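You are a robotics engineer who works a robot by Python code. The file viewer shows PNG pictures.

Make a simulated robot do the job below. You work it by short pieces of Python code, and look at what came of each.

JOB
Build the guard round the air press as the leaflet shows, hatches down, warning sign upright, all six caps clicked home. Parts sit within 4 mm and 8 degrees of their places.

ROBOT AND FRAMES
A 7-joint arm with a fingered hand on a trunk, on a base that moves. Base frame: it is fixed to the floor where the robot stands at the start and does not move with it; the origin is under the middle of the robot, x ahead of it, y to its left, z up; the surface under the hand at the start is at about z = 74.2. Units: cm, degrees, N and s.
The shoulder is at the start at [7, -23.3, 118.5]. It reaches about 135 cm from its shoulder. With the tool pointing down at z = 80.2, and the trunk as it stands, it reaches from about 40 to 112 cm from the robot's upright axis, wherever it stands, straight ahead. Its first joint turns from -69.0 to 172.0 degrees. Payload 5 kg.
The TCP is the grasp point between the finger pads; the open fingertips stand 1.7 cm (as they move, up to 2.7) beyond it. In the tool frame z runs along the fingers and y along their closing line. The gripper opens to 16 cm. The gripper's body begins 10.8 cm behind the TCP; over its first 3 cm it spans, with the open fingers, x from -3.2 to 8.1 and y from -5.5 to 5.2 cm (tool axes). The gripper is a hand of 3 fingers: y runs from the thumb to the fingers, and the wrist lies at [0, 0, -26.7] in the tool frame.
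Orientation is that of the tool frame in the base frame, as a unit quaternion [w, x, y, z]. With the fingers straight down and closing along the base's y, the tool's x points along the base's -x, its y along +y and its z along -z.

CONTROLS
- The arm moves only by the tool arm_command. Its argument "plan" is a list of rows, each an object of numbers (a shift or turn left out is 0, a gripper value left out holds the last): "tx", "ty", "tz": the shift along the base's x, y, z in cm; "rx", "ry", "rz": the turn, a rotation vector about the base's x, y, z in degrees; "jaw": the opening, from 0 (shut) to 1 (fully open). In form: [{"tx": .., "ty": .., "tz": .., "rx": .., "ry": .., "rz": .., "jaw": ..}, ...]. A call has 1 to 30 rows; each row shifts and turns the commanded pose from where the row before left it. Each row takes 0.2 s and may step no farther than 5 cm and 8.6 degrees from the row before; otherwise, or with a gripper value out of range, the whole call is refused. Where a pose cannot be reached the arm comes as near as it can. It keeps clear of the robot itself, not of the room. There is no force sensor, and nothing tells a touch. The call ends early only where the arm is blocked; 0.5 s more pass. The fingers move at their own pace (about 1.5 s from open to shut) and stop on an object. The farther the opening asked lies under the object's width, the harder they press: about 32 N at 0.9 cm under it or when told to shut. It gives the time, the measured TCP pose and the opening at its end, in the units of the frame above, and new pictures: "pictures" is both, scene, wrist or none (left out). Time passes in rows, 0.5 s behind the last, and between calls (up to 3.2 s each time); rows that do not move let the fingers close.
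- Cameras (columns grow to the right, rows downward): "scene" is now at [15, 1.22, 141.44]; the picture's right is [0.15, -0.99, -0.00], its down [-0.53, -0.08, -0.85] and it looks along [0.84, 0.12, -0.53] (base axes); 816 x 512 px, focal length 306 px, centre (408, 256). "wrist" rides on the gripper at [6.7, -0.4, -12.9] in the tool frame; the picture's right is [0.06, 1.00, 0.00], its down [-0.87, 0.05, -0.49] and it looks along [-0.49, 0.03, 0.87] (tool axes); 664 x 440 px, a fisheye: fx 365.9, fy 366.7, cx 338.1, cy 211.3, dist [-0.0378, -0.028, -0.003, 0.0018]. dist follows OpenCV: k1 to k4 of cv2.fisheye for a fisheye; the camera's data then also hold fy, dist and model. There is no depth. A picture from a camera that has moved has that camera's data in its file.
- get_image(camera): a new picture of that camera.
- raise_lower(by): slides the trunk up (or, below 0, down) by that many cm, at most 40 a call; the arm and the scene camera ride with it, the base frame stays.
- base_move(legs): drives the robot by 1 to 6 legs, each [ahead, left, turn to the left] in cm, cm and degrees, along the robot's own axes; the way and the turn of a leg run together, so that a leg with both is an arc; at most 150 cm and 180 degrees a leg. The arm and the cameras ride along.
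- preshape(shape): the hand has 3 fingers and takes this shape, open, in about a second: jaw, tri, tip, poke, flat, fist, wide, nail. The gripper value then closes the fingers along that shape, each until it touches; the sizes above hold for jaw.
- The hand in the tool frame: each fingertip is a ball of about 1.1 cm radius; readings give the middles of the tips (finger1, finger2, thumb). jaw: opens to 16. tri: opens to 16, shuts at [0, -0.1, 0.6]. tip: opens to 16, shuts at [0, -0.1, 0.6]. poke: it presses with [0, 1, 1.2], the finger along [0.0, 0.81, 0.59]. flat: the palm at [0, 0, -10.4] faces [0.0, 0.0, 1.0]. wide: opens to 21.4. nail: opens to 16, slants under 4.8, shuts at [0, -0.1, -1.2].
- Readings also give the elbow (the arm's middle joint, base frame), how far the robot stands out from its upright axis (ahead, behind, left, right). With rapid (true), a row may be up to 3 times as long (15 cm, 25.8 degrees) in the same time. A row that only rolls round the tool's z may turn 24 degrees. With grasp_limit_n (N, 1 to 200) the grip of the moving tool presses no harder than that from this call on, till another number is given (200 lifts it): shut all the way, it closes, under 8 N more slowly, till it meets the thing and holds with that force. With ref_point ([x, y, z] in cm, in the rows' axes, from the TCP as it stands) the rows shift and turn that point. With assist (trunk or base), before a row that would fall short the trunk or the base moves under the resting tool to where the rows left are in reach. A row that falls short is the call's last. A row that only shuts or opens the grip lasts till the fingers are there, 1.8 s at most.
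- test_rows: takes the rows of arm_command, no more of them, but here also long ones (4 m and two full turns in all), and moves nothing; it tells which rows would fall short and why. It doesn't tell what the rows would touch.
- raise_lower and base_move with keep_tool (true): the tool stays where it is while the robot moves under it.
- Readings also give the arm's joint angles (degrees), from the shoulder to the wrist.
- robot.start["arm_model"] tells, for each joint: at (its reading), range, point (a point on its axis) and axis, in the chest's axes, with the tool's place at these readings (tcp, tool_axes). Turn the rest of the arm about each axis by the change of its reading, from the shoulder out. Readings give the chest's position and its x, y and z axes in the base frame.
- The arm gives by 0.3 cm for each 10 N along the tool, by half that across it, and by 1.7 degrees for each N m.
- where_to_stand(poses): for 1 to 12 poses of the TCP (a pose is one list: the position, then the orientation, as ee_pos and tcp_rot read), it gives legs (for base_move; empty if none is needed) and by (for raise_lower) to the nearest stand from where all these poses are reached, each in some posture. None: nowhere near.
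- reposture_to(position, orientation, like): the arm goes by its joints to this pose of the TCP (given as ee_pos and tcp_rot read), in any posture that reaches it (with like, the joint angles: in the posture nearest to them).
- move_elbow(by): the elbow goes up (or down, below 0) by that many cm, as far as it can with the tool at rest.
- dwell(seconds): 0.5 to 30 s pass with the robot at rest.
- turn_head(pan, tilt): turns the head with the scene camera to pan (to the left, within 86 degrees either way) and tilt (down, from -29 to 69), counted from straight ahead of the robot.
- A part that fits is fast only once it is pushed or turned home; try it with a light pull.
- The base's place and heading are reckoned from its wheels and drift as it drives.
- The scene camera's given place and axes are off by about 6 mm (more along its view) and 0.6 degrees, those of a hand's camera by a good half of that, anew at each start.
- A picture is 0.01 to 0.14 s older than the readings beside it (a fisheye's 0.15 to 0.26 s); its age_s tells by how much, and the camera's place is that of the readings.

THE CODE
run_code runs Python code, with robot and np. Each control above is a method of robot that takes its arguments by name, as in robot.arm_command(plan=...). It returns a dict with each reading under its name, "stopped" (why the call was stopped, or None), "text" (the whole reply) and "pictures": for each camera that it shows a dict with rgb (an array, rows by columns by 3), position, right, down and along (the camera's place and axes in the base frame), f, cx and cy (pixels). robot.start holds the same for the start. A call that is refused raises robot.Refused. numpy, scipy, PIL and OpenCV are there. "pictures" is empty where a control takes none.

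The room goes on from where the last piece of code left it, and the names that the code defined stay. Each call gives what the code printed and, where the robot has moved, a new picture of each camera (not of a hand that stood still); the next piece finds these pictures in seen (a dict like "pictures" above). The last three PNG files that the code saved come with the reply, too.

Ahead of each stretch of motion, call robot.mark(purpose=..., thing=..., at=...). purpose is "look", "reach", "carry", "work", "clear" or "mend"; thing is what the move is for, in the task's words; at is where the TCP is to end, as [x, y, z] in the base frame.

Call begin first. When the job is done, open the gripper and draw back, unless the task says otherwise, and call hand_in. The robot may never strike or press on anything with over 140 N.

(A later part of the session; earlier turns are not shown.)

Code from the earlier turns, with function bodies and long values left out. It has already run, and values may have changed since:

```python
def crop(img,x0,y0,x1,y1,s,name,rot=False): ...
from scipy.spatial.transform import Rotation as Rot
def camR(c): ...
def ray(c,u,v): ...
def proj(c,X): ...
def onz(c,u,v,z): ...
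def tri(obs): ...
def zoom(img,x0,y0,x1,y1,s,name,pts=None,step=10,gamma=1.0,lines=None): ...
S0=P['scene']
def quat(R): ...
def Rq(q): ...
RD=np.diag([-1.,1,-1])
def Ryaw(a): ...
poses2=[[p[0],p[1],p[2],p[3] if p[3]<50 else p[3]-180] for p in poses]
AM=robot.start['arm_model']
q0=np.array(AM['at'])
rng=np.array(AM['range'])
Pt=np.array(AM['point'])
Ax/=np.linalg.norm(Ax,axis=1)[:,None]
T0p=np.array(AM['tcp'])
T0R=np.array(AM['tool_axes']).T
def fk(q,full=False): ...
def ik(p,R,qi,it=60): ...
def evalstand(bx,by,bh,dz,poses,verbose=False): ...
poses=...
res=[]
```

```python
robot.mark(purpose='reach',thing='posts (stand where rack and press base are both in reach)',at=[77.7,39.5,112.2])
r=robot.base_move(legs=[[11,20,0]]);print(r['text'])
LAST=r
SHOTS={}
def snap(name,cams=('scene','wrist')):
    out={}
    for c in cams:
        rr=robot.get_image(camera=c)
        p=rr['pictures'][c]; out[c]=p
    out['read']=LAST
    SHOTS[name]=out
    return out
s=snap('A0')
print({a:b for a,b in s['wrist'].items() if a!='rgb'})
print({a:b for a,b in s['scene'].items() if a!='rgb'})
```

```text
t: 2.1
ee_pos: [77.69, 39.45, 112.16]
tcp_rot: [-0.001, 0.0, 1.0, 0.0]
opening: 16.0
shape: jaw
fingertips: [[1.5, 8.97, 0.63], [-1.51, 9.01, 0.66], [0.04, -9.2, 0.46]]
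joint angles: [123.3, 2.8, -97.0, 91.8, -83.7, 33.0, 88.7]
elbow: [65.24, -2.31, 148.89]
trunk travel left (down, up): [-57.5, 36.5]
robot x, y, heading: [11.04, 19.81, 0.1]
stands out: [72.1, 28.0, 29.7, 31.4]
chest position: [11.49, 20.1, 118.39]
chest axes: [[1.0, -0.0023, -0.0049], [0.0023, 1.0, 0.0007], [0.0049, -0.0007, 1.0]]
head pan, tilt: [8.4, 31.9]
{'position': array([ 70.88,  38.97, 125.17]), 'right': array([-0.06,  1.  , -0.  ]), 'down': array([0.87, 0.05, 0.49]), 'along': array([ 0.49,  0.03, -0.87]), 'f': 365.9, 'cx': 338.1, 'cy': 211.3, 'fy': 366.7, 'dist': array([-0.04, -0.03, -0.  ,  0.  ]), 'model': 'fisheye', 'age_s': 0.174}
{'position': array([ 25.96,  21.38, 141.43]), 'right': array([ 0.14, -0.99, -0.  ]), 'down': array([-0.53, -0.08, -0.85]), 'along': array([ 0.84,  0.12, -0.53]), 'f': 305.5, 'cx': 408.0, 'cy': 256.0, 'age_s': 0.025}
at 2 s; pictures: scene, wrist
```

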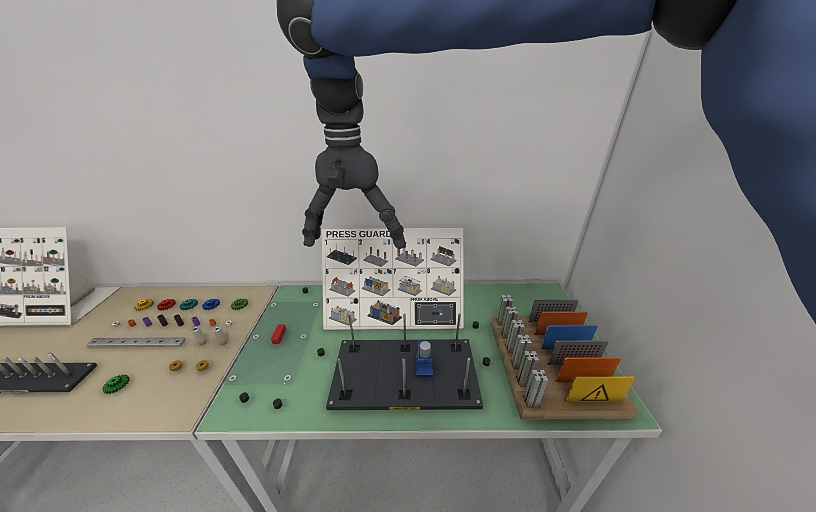

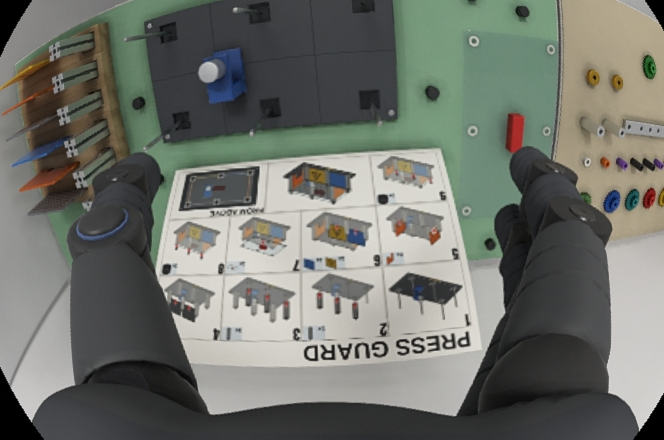

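```python
def avgimg(cam,n=6):
    ps=[robot.get_image(camera=cam)['pictures'][cam] for i in range(n)]
    p=dict(ps[0]);p['rgb']=np.clip(np.mean([q['rgb'].astype(float) for q in ps],0)+.5,0,255).astype(np.uint8)
    return p,ps
p,ps=avgimg('wrist');print([np.abs(q['rgb'].astype(float)-ps[0]['rgb']).mean() for q in ps],[q['position'] for q in ps])
SHOTS['A0']['wrist']=p
W1=p
p,ps=avgimg('scene');SHOTS['A0']['scene']=p;S1=p
crop(W1['rgb'],150,140,490,370,4.5,'a.png',True)
zoom(W1['rgb'],110,0,450,170,4.5,'b.png',gamma=.7)
zoom(S1['rgb'],310,300,500,420,8,'c.png',gamma=.7)
```

```text
[np.float64(0.0), np.float64(4.432088581599124), np.float64(4.840277017159547), np.float64(3.5500695965680906), np.float64(2.5448715315808688), np.float64(2.3080423968601678)] [array([ 70.88,  38.97, 125.17]), array([ 70.88,  38.97, 125.17]), array([ 70.88,  38.97, 125.17]), array([ 70.88,  38.97, 125.17]), array([ 70.88,  38.97, 125.17]), array([ 70.88,  38.97, 125.17])]
at 2 s; pictures: a.png, b.png, c.png
```

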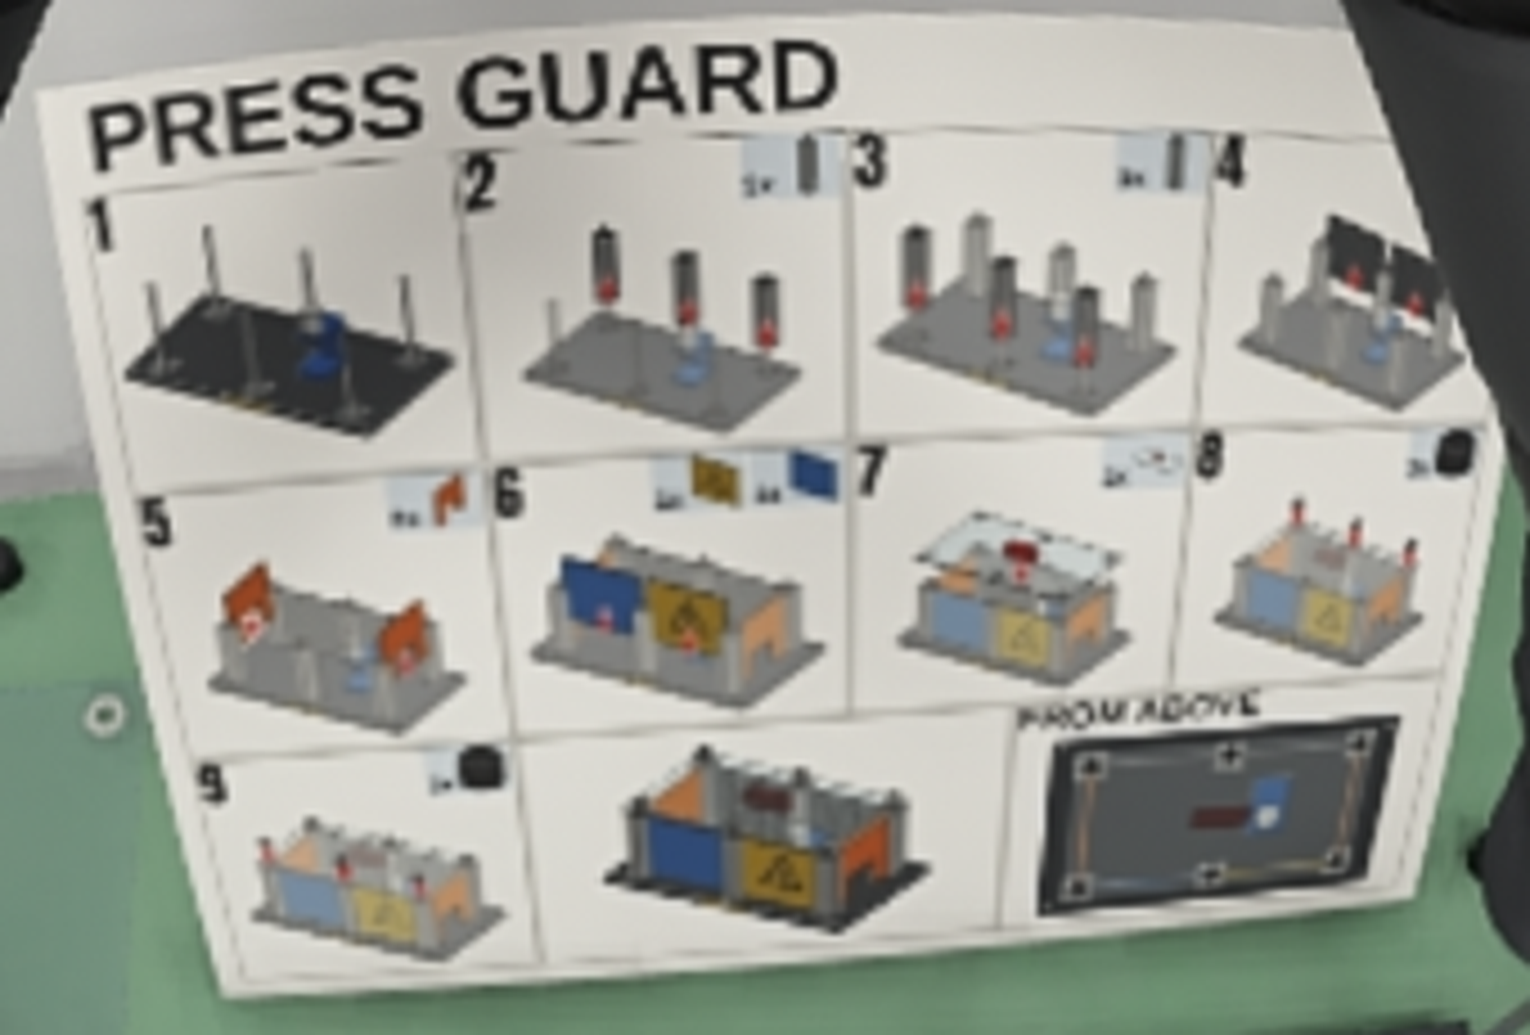

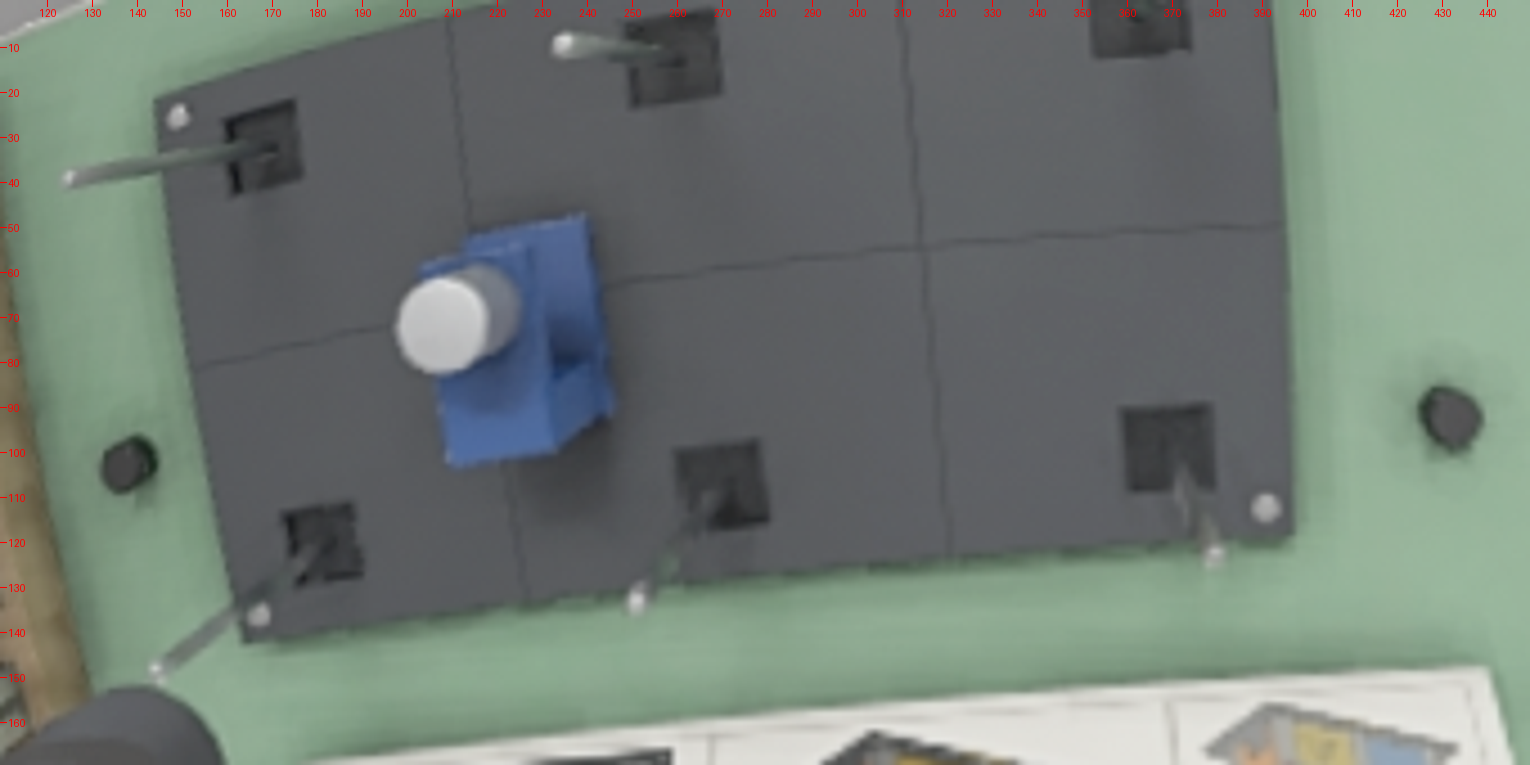

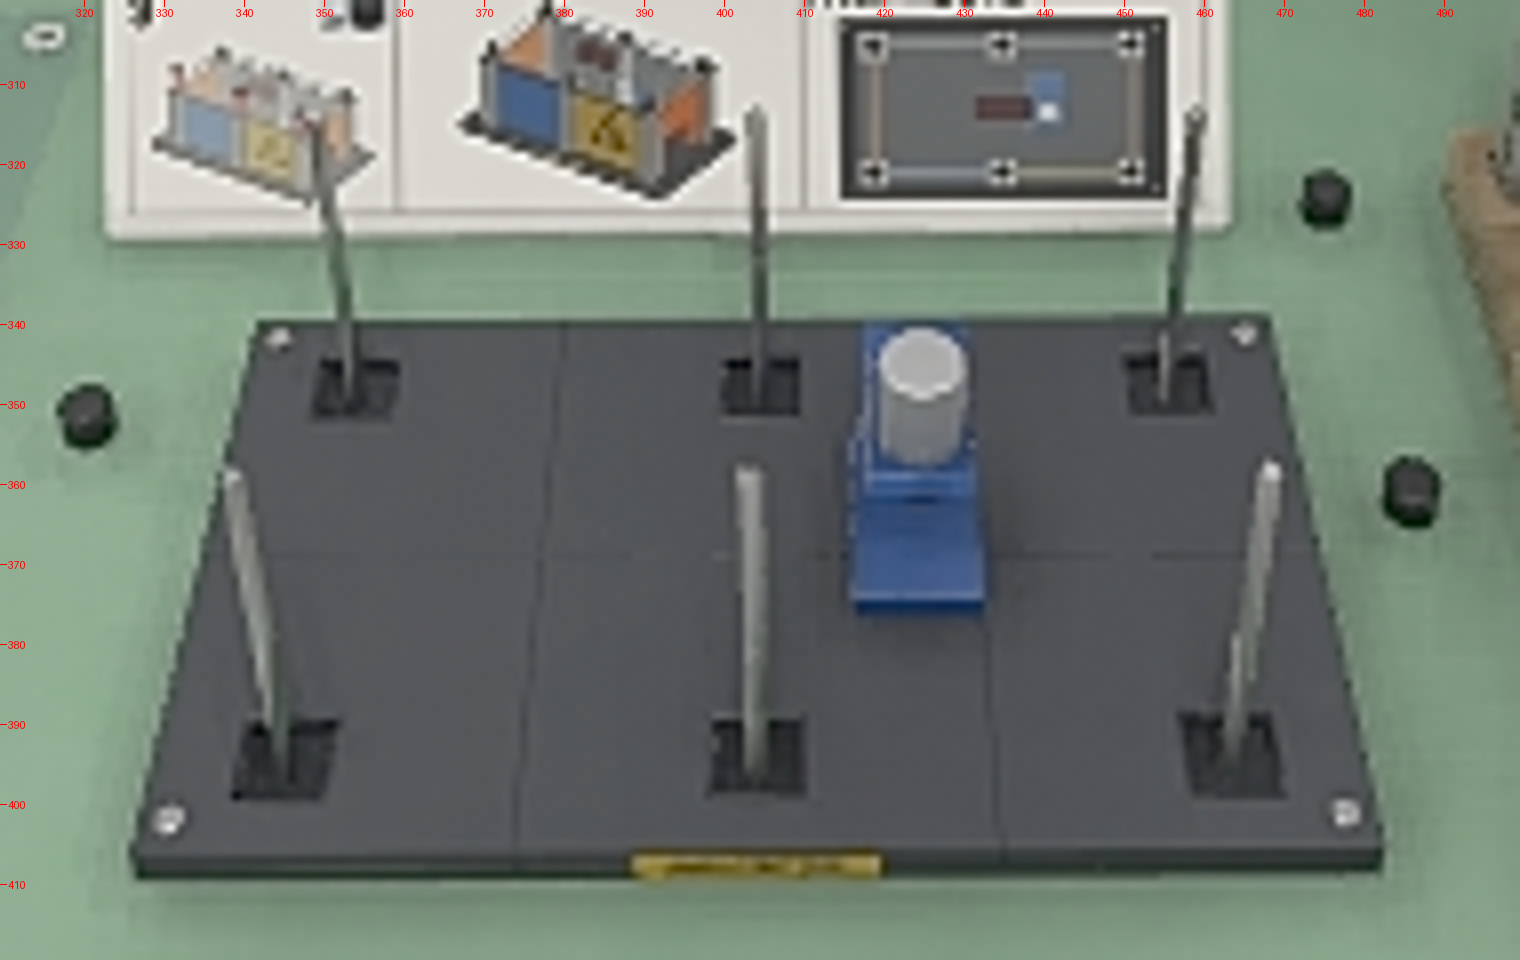

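```python
CMD={'p':np.array([77.69,39.47,112.18]),'R':RD.copy(),'jaw':1.0}
LOG=[]
def plan_rows(wps,v=4.0,w=7.0,ease=True,start=None,vend=0.5):
    """wps: list of (pos,R or None,jaw or None); corners are rounded by the row sampling"""
    st=start or CMD
    ps=[st['p'].copy()];Rs=[st['R']];js=[st['jaw']]
    for p,R,j in wps:
        ps.append(np.array(p,float));Rs.append(Rs[-1] if R is None else R);js.append(js[-1] if j is None else j)
    seg=[max(np.linalg.norm(ps[i+1]-ps[i])/v,np.degrees(Rot.from_matrix(Rs[i+1]@Rs[i].T).magnitude())/w,1e-6) for i in range(len(wps))]
    cum=np.r_[0,np.cumsum(seg)];L=cum[-1]
    if ease and L>1.2:
        n=int(np.ceil(L+1.0));wt=np.ones(n);wt[0]=.55;wt[-1]=.45
    else:
        n=int(np.ceil(L-1e-9));wt=np.ones(n)
    ss=np.cumsum(wt)/wt.sum()*L
    rows=[];pp=ps[0];RR=Rs[0]
    for s in ss:
        i=min(np.searchsorted(cum,s-1e-9,side='left')-1,len(seg)-1);i=max(i,0);f=min(1,(s-cum[i])/seg[i])
        p=ps[i]+f*(ps[i+1]-ps[i]);R=Rot.from_rotvec(f*Rot.from_matrix(Rs[i+1]@Rs[i].T).as_rotvec()).as_matrix()@Rs[i];j=js[i]+f*(js[i+1]-js[i])
        d=p-pp;rv=np.degrees(Rot.from_matrix(R@RR.T).as_rotvec())
        row=dict(tx=float(d[0]),ty=float(d[1]),tz=float(d[2]),rx=float(rv[0]),ry=float(rv[1]),rz=float(rv[2]))
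        if abs(js[-1]-js[0])>1e-9 or any(abs(x-js[0])>1e-9 for x in js): row['jaw']=float(np.clip(j,0,1))
        rows.append(row);pp=p;RR=R
    return rows,dict(p=pp,R=RR,jaw=js[-1])
def report(r,tag=''):
    e=np.array(r['ee_pos'])-CMD['p'];er=np.degrees(Rot.from_matrix(Rq(r['tcp_rot'])@CMD['R'].T).as_rotvec())
    print(tag,'t',r['t'],'cmd',CMD['p'],'meas-cmd',e,'rot',er,'open',r['opening'],'stopped',r['stopped'],'trunk',r['trunk travel left (down, up)'][1])
    LOG.append((tag,CMD['p'].copy(),CMD['R'].copy(),r))
def send(rows,end,tag='',**kw):
    global LAST
    r=robot.arm_command(plan=rows,**kw);LAST=r
    CMD.update(end);report(r,tag)
    if r['stopped']: print(r['text']); raise RuntimeError('stopped')
    return r
def go(wps,tag='',v=4.0,w=7.0,ease=True,**kw):
    rows,end=plan_rows(wps,v,w,ease)
    return send(rows,end,tag,**kw)
def test(wps,**kw):
    rows,end=plan_rows(wps,**kw);print(len(rows),robot.test_rows(plan=rows)['text'])
def snap(name,n=3):
    out={'wrist':avgimg('wrist',n)[0],'scene':avgimg('scene',n)[0],'read':LAST,'cmd':(CMD['p'].copy(),CMD['R'].copy())}
    SHOTS[name]=out;return out
SHOTS['A0']['cmd']=(CMD['p'].copy(),CMD['R'].copy())
YAW=8.4
test([([73,28,106],Ryaw(YAW),None),([70.5,12,100],None,None),([69.5,0.1,93],None,None)])
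robot.mark(purpose='reach',thing='first post',at=[69.5,0.1,85.5])
r=go([([73,28,106],Ryaw(YAW),None)],'w1');print(r['text'])
s=snap('A1')
```

```text
13 every row is in reach
fingertips at the last pose, as now bent (base frame): [[66.5, 8.8, 92.6], [69.5, 9.3, 92.6], [70.6, -9.0, 92.7]]
w1 t 4.2 cmd [ 73.  28. 106.] meas-cmd [-0.23 -0.18  0.12] rot [ 0.12 -0.11 -0.02] open 16.0 stopped None trunk 36.5
t: 4.2
ee_pos: [72.77, 27.82, 106.12]
tcp_rot: [0.001, -0.073, 0.997, 0.001]
opening: 16.0
shape: jaw
fingertips: [[1.5, 8.97, 0.63], [-1.51, 9.01, 0.66], [0.04, -9.2, 0.46]]
joint angles: [128.2, 14.0, -106.6, 112.0, -69.3, 31.4, 90.0]
elbow: [61.98, -13.46, 151.55]
joints allow a turn about the tool's z of: [80.0, -280.0]
trunk travel left (down, up): [-57.5, 36.5]
robot x, y, heading: [11.02, 19.76, -0.0]
stands out: [67.5, 28.0, 28.0, 41.8]
chest position: [11.41, 19.75, 118.52]
chest axes: [[1.0, -0.0028, -0.0042], [0.0028, 1.0, 0.002], [0.0042, -0.002, 1.0]]
head pan, tilt: [8.4, 31.9]
at 4 s; pictures: scene, wrist
```

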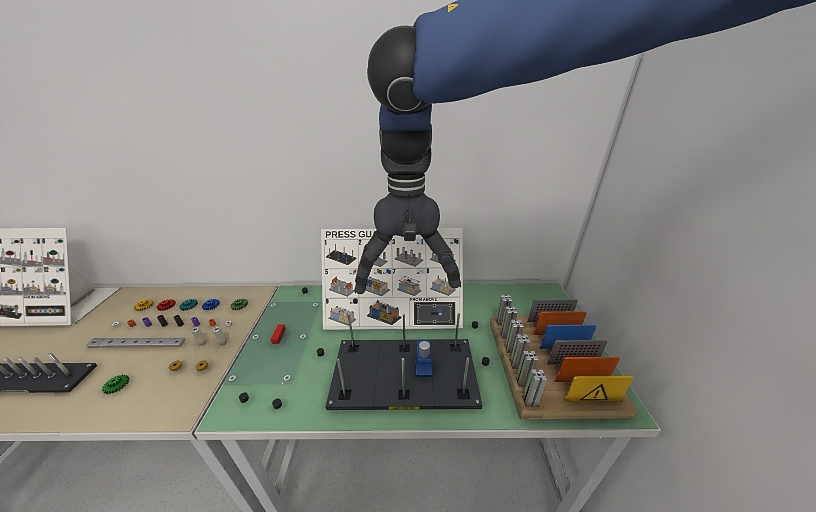

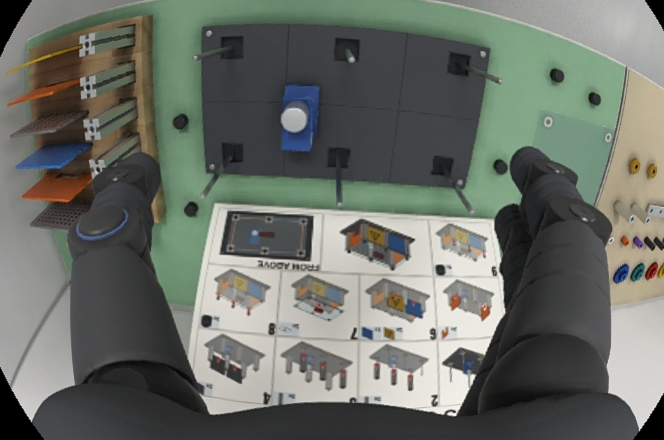

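```python
r=go([([69.5,8,99],None,0.62)],'w2')
s=snap('A2')
W=SHOTS['A1']['wrist']
zoom(W['rgb'],185,10,515,225,5,'a.png',gamma=.7)
```

```text
w2 t 5.8 cmd [69.5  8.  99. ] meas-cmd [1.18 8.16 2.68] rot [ 0.12 -0.11 -0.02] open 11.22 stopped stopped in row 6: the arm was blocked; the commanded pose is now the measured one trunk 36.5
t: 5.8
ee_pos: [70.68, 16.16, 101.68]
tcp_rot: [0.001, -0.073, 0.997, 0.001]
opening: 11.22
shape: jaw
fingertips: [[1.49, 6.41, 0.62], [-1.48, 6.4, 0.61], [0.02, -6.73, 0.41]]
joint angles: [127.6, 25.7, -110.8, 122.9, -68.6, 26.0, 87.5]
elbow: [59.78, -24.75, 149.42]
joints allow a turn about the tool's z of: [80.0, -260.0]
trunk travel left (down, up): [-57.5, 36.5]
robot x, y, heading: [11.02, 19.77, -0.0]
stands out: [65.2, 28.0, 28.0, 53.5]
chest position: [11.29, 20.0, 118.51]
chest axes: [[1.0, -0.0027, -0.0038], [0.0027, 1.0, 0.0011], [0.0037, -0.0011, 1.0]]
head pan, tilt: [8.4, 31.9]
stopped in row 6: the arm was blocked; the commanded pose is now the measured one
Traceback (most recent call last):
  File "code11", line 2, in <module>
    r=go([([69.5,8,99],None,0.62)],'w2')
  File "code10", line 38, in go
    return send(rows,end,tag,**kw)
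  File "code10", line 34, in send
    if r['stopped']: print(r['text']); raise RuntimeError('stopped')
                                       ^^^^^^^^^^^^^^^^^^^^^^^^^^^^^
RuntimeError: stopped
at 6 s; pictures: scene, wrist
```

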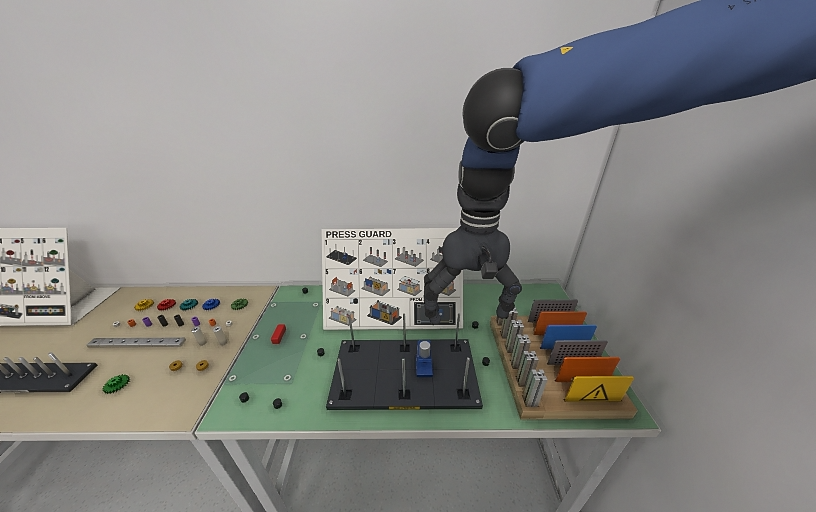

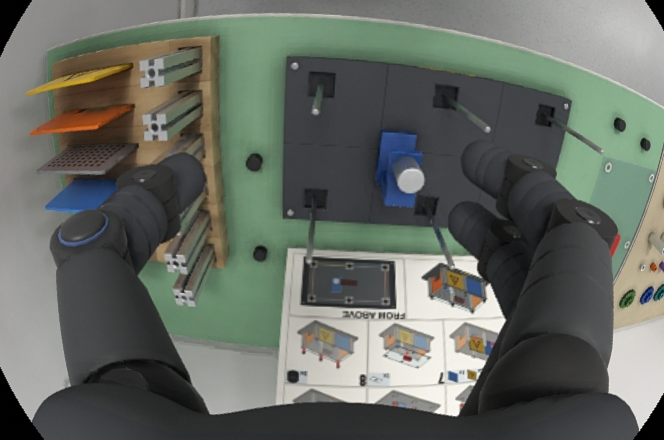

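```python
CMD.update(p=np.array(LAST['ee_pos']),R=Ryaw(YAW),jaw=LAST['opening']/16)
s=snap('A2')
zoom(S0['rgb'],470,20,640,512,2.2,'a.png',step=20)
zoom(S1['rgb'],520,0,816,512,2.2,'b.png',step=20)
print(robot.test_rows(plan=[dict(tx=0,ty=1,tz=0)]))
```

```text
{'stopped': None, 'text': 'every row is in reach\nfingertips at the last pose, as now bent (base frame): [[68.4, 22.8, 101.0], [71.3, 23.3, 101.0], [71.7, 10.8, 101.1]]', 'every row is in reach': '', 'fingertips at the last pose, as now bent (base frame)': [[68.4, 22.8, 101.0], [71.3, 23.3, 101.0], [71.7, 10.8, 101.1]], 'pictures': {}}
at 6 s; pictures: scene, wrist, a.png, b.png
```

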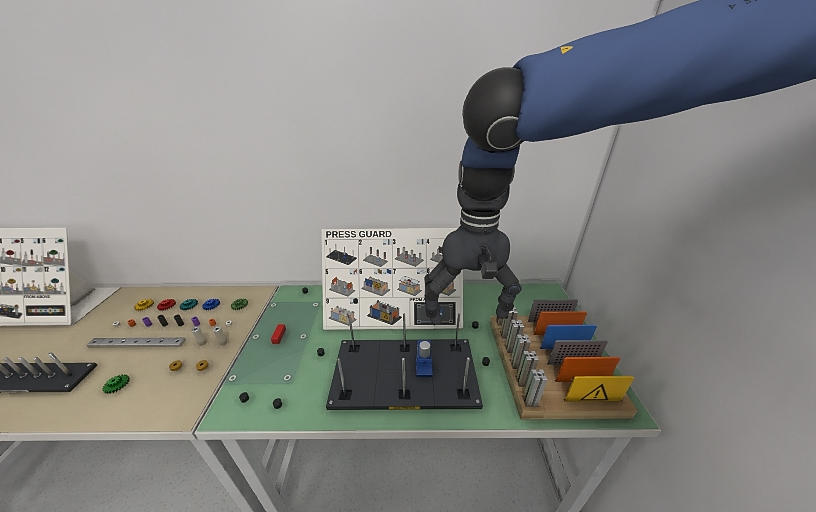

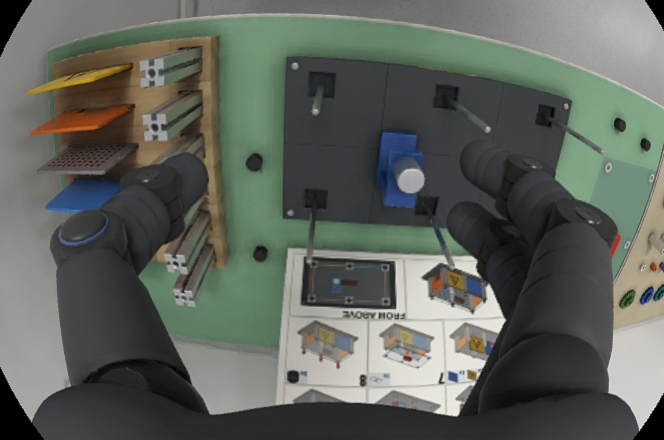

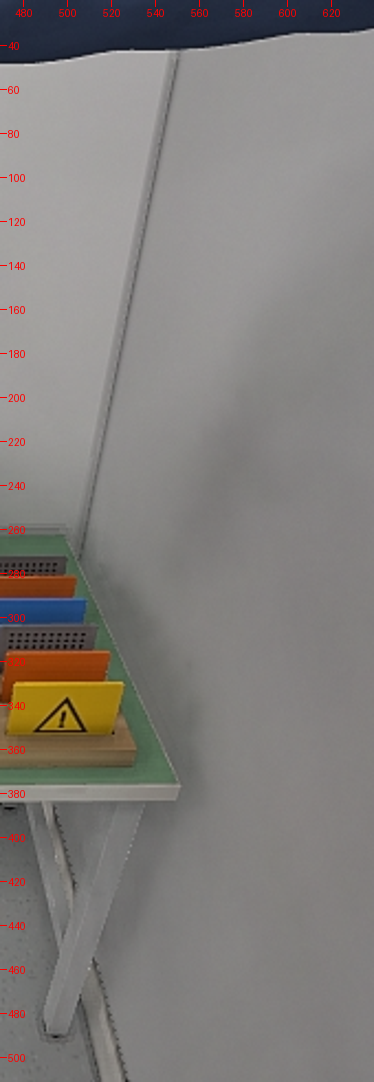

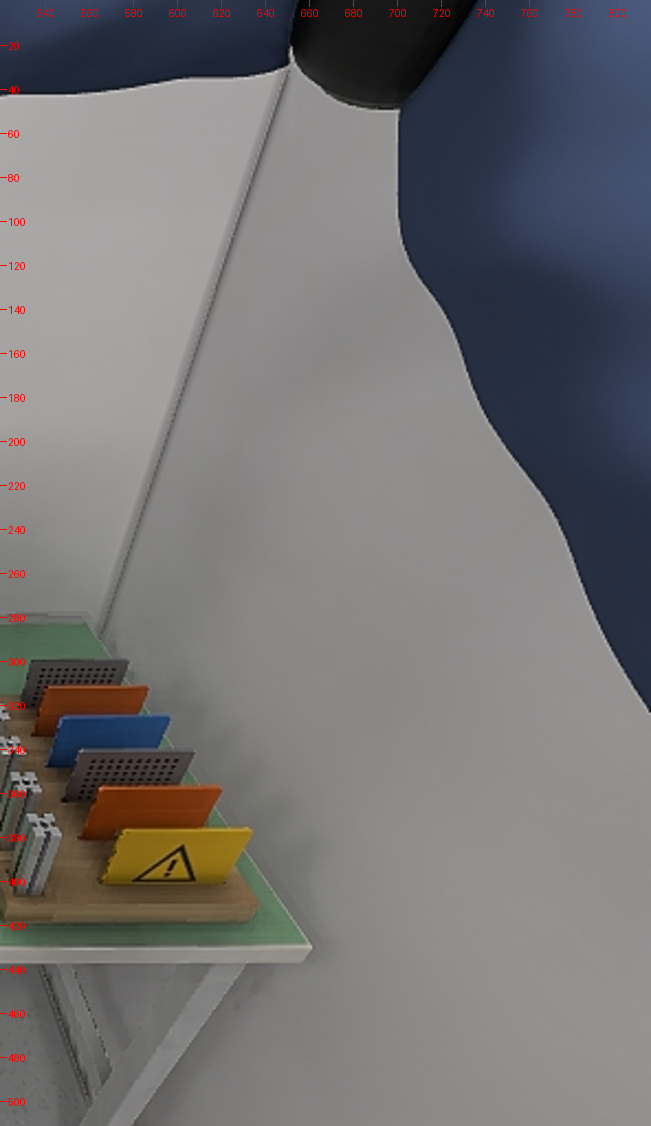

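```python
def hline(c,u,v):
    d=ray(c,u,v)[:2];return c['position'][:2],d/np.linalg.norm(d)
for a,b in [((550,42),(651,32)),((506,270),(567,288))]:
    p1,d1=hline(S0,*a);p2,d2=hline(S1,*b);t=np.linalg.solve(np.c_[d1,-d2],p2-p1);print('corner',p1+t[0]*d1)
print('skirt',onz(S0,513,511,0),onz(S0,508,470,0),onz(S0,527,510,8),onz(S0,495,390,8))
# elbow self-motion
def selfmotion(p,R,q,step=2.,n=120):
    out=[]
    for sgn in (1,-1):
        qq=q.copy();prev=None
        for k in range(n):
            pp,RR,pts,axs=fk(qq,True)
            J=np.vstack([np.cross(axs,pp-pts).T,30*axs.T]);nv=np.linalg.svd(J)[2][-1]
            if prev is None: nv=nv*sgn
            elif nv@prev<0: nv=-nv
            prev=nv;qq=qq+nv*step
            for i in range(3):
                pp,RR,pts,axs=fk(qq,True);e=np.r_[p-pp,30*Rot.from_matrix(R@RR.T).as_rotvec()]
                J=np.vstack([np.cross(axs,pp-pts).T,30*axs.T]);qq=qq+np.degrees(np.linalg.pinv(J)@e)
            if np.any(qq<rng[:,0]) or np.any(qq>rng[:,1]): break
            out.append((sgn*(k+1),qq.copy(),pts[3].copy()))
    out.sort(key=lambda a:a[0]);return out
def wallclear(e): # distance of a point from the right wall
    n=np.array([-np.sin(np.radians(8.3)),np.cos(np.radians(8.3))]);return (e[:2]-np.array([60,-35.]))@n
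def show(st,p,qi=None):
    bx,by,bh,dz=st
    Rb=Rot.from_euler('z',bh,degrees=True).as_matrix();c=np.array([bx+.5,by,118.5+dz])
    if qi is None: qi=q0.copy(); qi[6]-= (p[3]-bh)*0.7
    pp=Rb.T@(np.array(p[:3])-c);RR=Rb.T@Ryaw(p[3])
    q,e,m,el=ik(pp,RR,qi)
    if e>.1: print(st,p,'no',round(e,1));return
    o=selfmotion(pp,RR,q)
    if not o: print(st,p,'tight');return
    f=lambda q,el:f"q{np.round(q).astype(int)} el{np.round(Rb@el+c).astype(int)} wall {wallclear(Rb@el+c):.0f}"
    print(st,p,'\n   A',f(o[0][1],o[0][2]),'\n   M',f(q,el),'\n   B',f(o[-1][1],o[-1][2]))
show((11,19.8,0,0),[70.7,16.2,101.7,8])
for st in [(11,19.8,0,0),(11,45,0,0),(16,50,-10,10),(16,55,-20,0)]:
    for p in [[69.5,0,86,8],[71.5,-13.5,99,98],[95,-10,85,98]]: show(st,p)
```

```text
corner [122.4  -22.55]
corner [120.71 -22.91]
skirt [ 66.11 -30.63   0.  ] [ 79.85 -30.53   0.  ] [ 64.23 -33.76   8.  ] [110.63 -26.92   8.  ]
(11, 19.8, 0, 0) [70.7, 16.2, 101.7, 8] 
   A q[115  28 -96 122 -83  22  86] el[ 65 -26 140] wall 8 
   M q[ 129   25 -113  123  -66   26   88] el[ 60 -24 150] wall 11 
   B q[ 152    6 -147  124  -23   33   97] el[ 47  -8 167] wall 29
(11, 19.8, 0, 0) [69.5, 0, 86, 8] 
   A q[ 102   46 -100  129  -83    5   75] el[ 59 -41 127] wall -6 
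   M q[ 115   43 -118  129  -70    8   76] el[ 58 -39 136] wall -4 
   B q[ 134   29 -146  130  -44   11   79] el[ 56 -29 151] wall 7
(11, 19.8, 0, 0) [71.5, -13.5, 99, 98] 
   A q[ 147   45 -146  126  -61   24  -30] el[ 43 -42 152] wall -4 
   M q[ 133   54 -125  125  -78   21  -32] el[ 45 -47 142] wall -10 
   B q[ 126   56 -115  125  -84   19  -33] el[ 46 -48 138] wall -11
(11, 19.8, 0, 0) [95, -10, 85, 98] 
   A q[ 123   28 -147   94  -49   26  -37] el[ 62 -28 144] wall 7 
   M q[ 109   38 -120   91  -72   15  -47] el[ 62 -35 132] wall -1 
   B q[ 100   41 -103   89  -83    8  -50] el[ 62 -37 126] wall -3
(11, 45, 0, 0) [69.5, 0, 86, 8] 
   A q[ 136   62 -147  124  -68   10   45] el[ 40 -27 137] wall 11 
   M q[ 120   69 -123  123  -80    6   44] el[ 39 -29 129] wall 9 
   B q[ 113   70 -114  123  -84    5   43] el[ 39 -30 126] wall 8
(11, 45, 0, 0) [71.5, -13.5, 99, 98] no 2.0
(11, 45, 0, 0) [95, -10, 85, 98] 
   A q[ 102   53 -108   77  -84    9  -75] el[ 54 -21 125] wall 15 
   M q[ 110   51 -122   79  -76   15  -72] el[ 54 -20 130] wall 16 
   B q[ 121   45 -146   82  -60   26  -65] el[ 55 -16 137] wall 19
(16, 50, -10, 10) [69.5, 0, 86, 8] 
   A q[ 123   53 -147  120  -56    3   40] el[ 42 -22 145] wall 15 
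   M q[ 103   63 -117  119  -74   -2   37] el[ 38 -27 134] wall 12 
   B q[ 87  65 -96 119 -83  -5  36] el[ 37 -27 127] wall 11
(16, 50, -10, 10) [71.5, -13.5, 99, 98] 
   A q[ 137   61 -147  110  -70   15  -68] el[ 32 -25 148] wall 14 
   M q[ 123   67 -126  109  -82   10  -70] el[ 31 -28 140] wall 12 
   B q[ 120   68 -122  108  -84    9  -70] el[ 31 -28 139] wall 11
(16, 50, -10, 10) [95, -10, 85, 98] 
   A q[ 112   36 -146   79  -51   25  -65] el[ 57 -12 143] wall 23 
   M q[  98   44 -116   75  -72   11  -77] el[ 55 -17 133] wall 18 
   B q[ 86  46 -93  72 -84  -1 -82] el[ 53 -18 126] wall 18
(16, 55, -20, 0) [69.5, 0, 86, 8] 
   A q[ 130   41 -146  115  -54   16   36] el[ 36 -14 145] wall 24 
   M q[ 115   51 -121  113  -74   10   31] el[ 33 -20 133] wall 19 
   B q[ 104   54 -105  112  -83    6   30] el[ 33 -22 127] wall 17
(16, 55, -20, 0) [71.5, -13.5, 99, 98] 
   A q[ 137   45 -146  100  -67   28  -74] el[ 30 -15 147] wall 24 
   M q[ 129   51 -130   98  -79   22  -77] el[ 29 -19 140] wall 20 
   B q[ 124   53 -122   98  -84   19  -78] el[ 29 -20 138] wall 19
(16, 55, -20, 0) [95, -10, 85, 98] 
   A q[  98   31 -106   61  -83   12  -89] el[ 52 -10 125] wall 26 
   M q[ 105   29 -122   64  -73   23  -83] el[ 53  -9 130] wall 27 
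   B q[ 114   23 -147   69  -52   37  -70] el[ 54  -4 138] wall 31
at 6 s; pictures: none, as the robot has not moved
```

```python
poses=[[69.5,0,85,8],[69.5,0,101,8],[93,4,85,8],[71.5,-13.5,85,98],[71.5,-13.5,99,98],[95,-10,85,98],[67,43,100,8],[70.5,14.5,101,8],[68.7,28.5,101,8],[69,22,98,98],[67.5,36,98,98],[82,38,98,98],[81,61,76.5,8],[62,65,75,8],[62,57,75,8],[103,69,75,8]]
def evalstand2(bx,by,bh,dz,poses):
    Rb=Rot.from_euler('z',bh,degrees=True).as_matrix();c=np.array([bx+.5,by,118.5+dz]);out=[];wc=[]
    for p in poses:
        qi=np.array([120,40,-120,115,-70,15,70.]); qi[6]-= (p[3]-bh)*0.9
        q,e,m,el=ik(Rb.T@(np.array(p[:3])-c),Rb.T@Ryaw(p[3]),qi,it=40)
        out.append(m if e<.1 else -e);wc.append(wallclear(Rb@el+c))
    return np.round(out),round(min(wc))
import time;t0=time.time()
res=[]
for bx in (8,14,20):
  for by in (48,56,64):
    for bh in (-10,-20,-30,-40):
      for dz in (0,10,20):
        o,w=evalstand2(bx,by,bh,dz,poses);res.append((o[:12].min(),o.min(),w,bx,by,bh,dz,o))
print(time.time()-t0)
print('posts+panels')
for r in sorted([r for r in res if r[2]>=18],key=lambda r:-r[0])[:14]: print(*r)
print('all')
for r in sorted([r for r in res if r[2]>=16],key=lambda r:-r[1])[:10]: print(*r)
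```

```text
14.031452178955078
posts+panels
14.0 -39.0 21 20 56 -40 20 [ 17.  16.  16.  16.  14.  14.  18.  18.  20.  19.  21.  17.  -2.  -1.   6. -39.]
13.0 -42.0 20 14 56 -30 20 [ 16.  14.  15.  16.  13.  13.  21.  16.  19.  18.  20.  19.   5.   6.  13. -42.]
13.0 -35.0 21 20 56 -40 10 [ 16.  15.  15.  15.  13.  13.  20.  18.  21.  20.  21.  18.  -3.  -3.   4. -35.]
12.0 -26.0 18 20 56 -30 20 [ 16.  13.  16.  16.  12.  15.  18.  16.  19.  17.  18.  19.   7.   6.  13. -26.]
12.0 -33.0 23 20 56 -40 0 [ 15.  14.  15.  13.  12.  12.  22.  18.  21.  20.  21.  19.  -3.  -4.   4. -33.]
12.0 -14.0 26 20 64 -30 20 [ 16.  12.  16.  16.  12.  14.  17.  15.  17.  16.  18.  19.  14.  13.  16. -14.]
12.0 -26.0 29 20 64 -40 10 [ 15.  13.  14.  14.  12.  12.  20.  16.  19.  18.  21.  20.   5.   4.  12. -26.]
11.0 -24.0 21 8 56 -20 20 [ 16.  12.  15.  15.  11.  14.  19.  15.  17.  16.  18.  18.  13.  14.  17. -24.]
11.0 -36.0 21 14 56 -30 10 [ 15.  13.  14.  14.  11.  12.  22.  16.  19.  18.  21.  19.   5.   4.  12. -36.]
10.0 -29.0 18 14 56 -20 20 [ 15.  11.  16.  15.  10.  14.  20.  14.  17.  16.  18.  18.  15.  14.  16. -29.]
10.0 -9.0 26 14 64 -20 20 [15. 10. 15. 15. 10. 13. 18. 13. 15. 14. 17. 17. 17. 16. 17. -9.]
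10.0 -23.0 28 14 64 -30 10 [ 14.  11.  13.  13.  10.  12.  21.  14.  17.  16.  19.  19.  12.  12.  18. -23.]
10.0 -21.0 18 20 56 -30 10 [ 14.  12.  15.  13.  10.  13.  16.  16.  18.  18.  16.  20.   7.   4.  11. -21.]
10.0 -24.0 30 20 64 -40 0 [ 14.  12.  13.  12.  10.  10.  21.  16.  19.  18.  21.  20.   5.   4.  12. -24.]
all
6.0 6.0 25 14 64 -10 20 [14.  6. 15. 14.  6. 14. 14.  9. 12. 11. 14. 16. 18. 17. 17. 13.]
5.0 5.0 24 20 64 -20 10 [11.  6. 14. 10.  5. 12. 10. 10. 14. 12. 11. 17. 18. 17. 17.  7.]
9.0 5.0 24 20 64 -20 20 [15.  9. 16. 15.  9. 15. 12. 12. 15. 13. 13. 17. 17. 16. 16.  5.]
4.0 4.0 16 20 56 -10 20 [14.  5. 15. 14.  4. 15.  8. 10.  8. 11.  8. 17. 17. 16. 16. 10.]
3.0 3.0 26 8 64 -10 10 [10.  4. 12. 10.  3. 10. 16.  8. 12. 10. 14. 15. 18. 18. 18.  6.]
3.0 3.0 23 20 64 -10 20 [14.  3. 15. 14.  4. 15.  6.  7. 10. 10.  8. 15. 18. 16. 16. 16.]
2.0 2.0 17 14 56 -10 10 [10.  4. 13.  9.  2. 12. 14.  9. 14. 12. 13. 17. 18. 18. 18.  6.]
7.0 2.0 17 14 56 -10 20 [14.  7. 16. 14.  7. 15. 15. 11. 14. 13. 15. 17. 17. 16. 17.  2.]
4.0 2.0 27 14 64 -20 0 [ 9.  5. 11.  8.  4.  8. 19.  9. 14. 12. 17. 17. 19. 20. 18.  2.]
2.0 2.0 25 20 64 -20 0 [ 8.  3. 12.  6.  2.  9. 11.  8. 13. 11. 11. 17. 20. 16. 11.  8.]
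at 6 s; pictures: none, as the robot has not moved
```

```python
for st in [(14,63,-20,0),(14,63,-20,8),(15,62,-18,8),(14,62,-16,12),(14,63,-20,15),(15,60,-20,8)]: print(st,*evalstand2(*st,poses))
robot.mark(purpose='look',thing='floor on the left, before driving away from the wall',at=list(CMD['p']))
r=robot.turn_head(pan=75,tilt=62)
```

```text
(14, 63, -20, 0) [ 9.  5. 11.  8.  4.  8. 19. 10. 14. 12. 17. 17. 19. 19. 19.  1.] 26
(14, 63, -20, 8) [11.  7. 13. 11.  6. 10. 18. 11. 15. 13. 17. 17. 18. 18. 18. -1.] 25
(15, 62, -18, 8) [11.  6. 13. 10.  5. 11. 15. 10. 14. 13. 16. 17. 18. 18. 18.  3.] 23
(14, 62, -16, 12) [12.  7. 14. 11.  6. 12. 16. 10. 14. 13. 16. 17. 18. 18. 18.  4.] 23
(14, 63, -20, 15) [13.  9. 14. 13.  8. 12. 18. 12. 15. 14. 17. 17. 17. 17. 17. -6.] 25
(15, 60, -20, 8) [12.  8. 13. 11.  6. 11. 17. 12. 16. 14. 17. 18. 18. 16. 18. -4.] 22
at 8 s; pictures: scene, wrist
```

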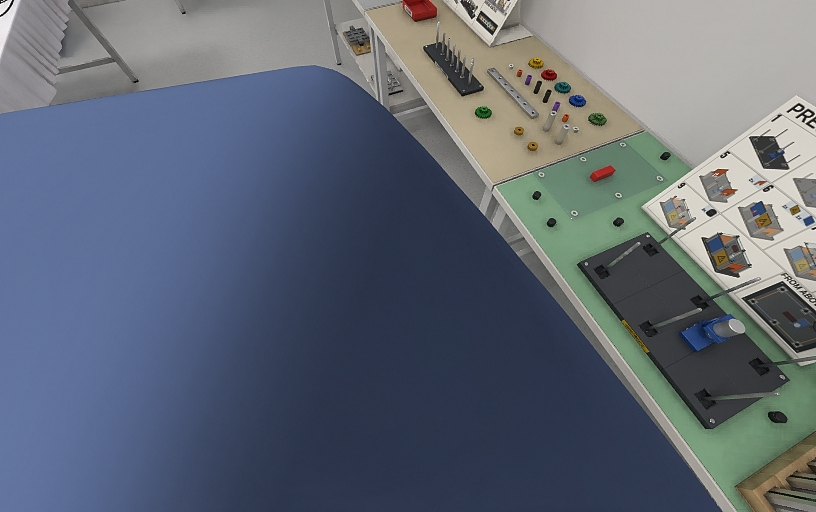

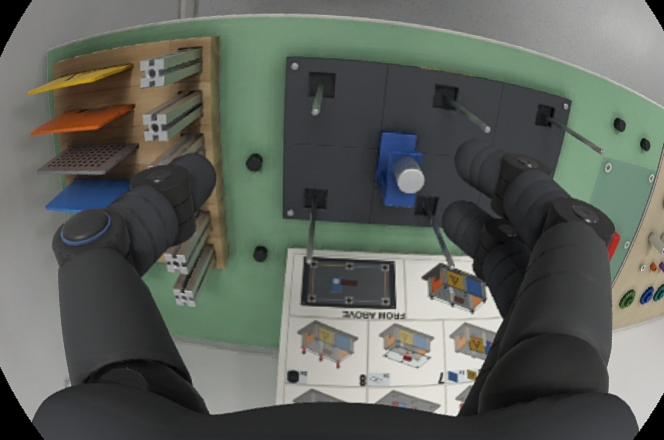

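```python
SHOTS['A2b']={'scene':r['pictures']['scene']}
robot.mark(purpose='mend',thing='stand clear of the wall, with the posts and the press in reach',at=[70,39.5,109.7])
r=robot.turn_head(pan=-4,tilt=38)
r=robot.base_move(legs=[[-2.7,42.5,-18]]);print(r['text'])
assert not r['stopped']
r=robot.raise_lower(by=8);print(r['text']);LAST=r
```

```text
t: 12.9
ee_pos: [70.81, 40.61, 101.75]
tcp_rot: [0.001, 0.084, 0.997, 0.001]
opening: 10.27
shape: jaw
fingertips: [[1.48, 6.1, 0.66], [-1.49, 6.23, 0.75], [0.01, -6.2, 0.6]]
joint angles: [127.6, 25.5, -110.7, 122.8, -68.6, 26.1, 87.7]
elbow: [48.01, 5.45, 149.3]
trunk travel left (down, up): [-57.5, 36.5]
robot x, y, heading: [15.16, 63.37, -18.3]
stands out: [65.3, 28.0, 28.0, 53.6]
chest position: [15.41, 62.46, 118.47]
chest axes: [[0.9505, -0.3108, -0.0041], [0.3108, 0.9505, 0.003], [0.003, -0.0041, 1.0]]
head pan, tilt: [-4.0, 38.0]
t: 14.4
ee_pos: [70.81, 40.75, 109.59]
tcp_rot: [0.0, 0.084, 0.997, 0.001]
opening: 10.27
shape: jaw
fingertips: [[1.48, 6.1, 0.66], [-1.49, 6.23, 0.75], [0.01, -6.2, 0.6]]
joint angles: [127.5, 25.5, -110.7, 122.8, -68.6, 26.0, 87.7]
elbow: [48.01, 5.12, 157.62]
trunk travel left (down, up): [-65.5, 28.5]
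robot x, y, heading: [15.16, 63.37, -18.3]
stands out: [65.3, 28.0, 28.0, 53.6]
chest position: [15.54, 62.59, 126.5]
chest axes: [[0.9505, -0.3108, -0.0043], [0.3108, 0.9505, 0.0029], [0.0032, -0.0041, 1.0]]
head pan, tilt: [-4.0, 38.0]
at 14 s; pictures: scene, wrist
```

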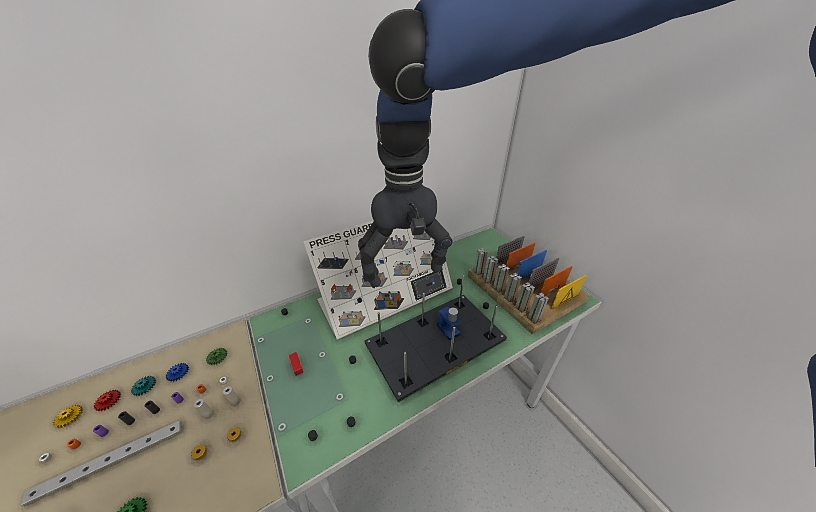

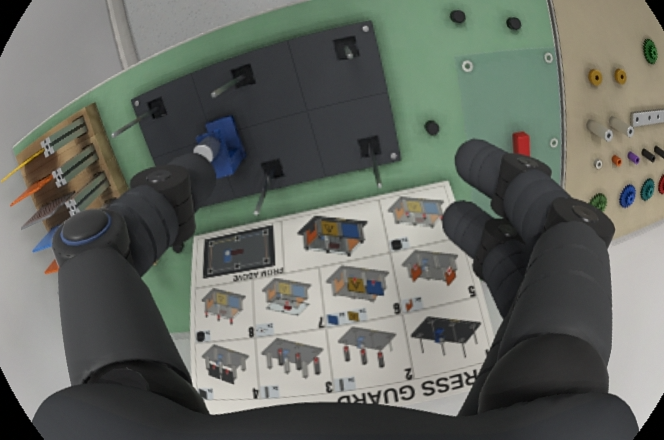

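```python
CMD.update(p=np.array([70.81,40.68,109.67]),R=Ryaw(-9.65),jaw=10.27/16)
s=snap('B0')
zoom(SHOTS['A1']['wrist']['rgb'],185,10,515,225,4.5,'a.png',gamma=.7)
zoom(SHOTS['A2']['wrist']['rgb'],275,45,615,275,4.5,'b.png',gamma=.7)
zoom(SHOTS['B0']['wrist']['rgb'],100,10,420,225,4.5,'c.png',gamma=.7)
```

```text
at 14 s; pictures: a.png, b.png, c.png
```

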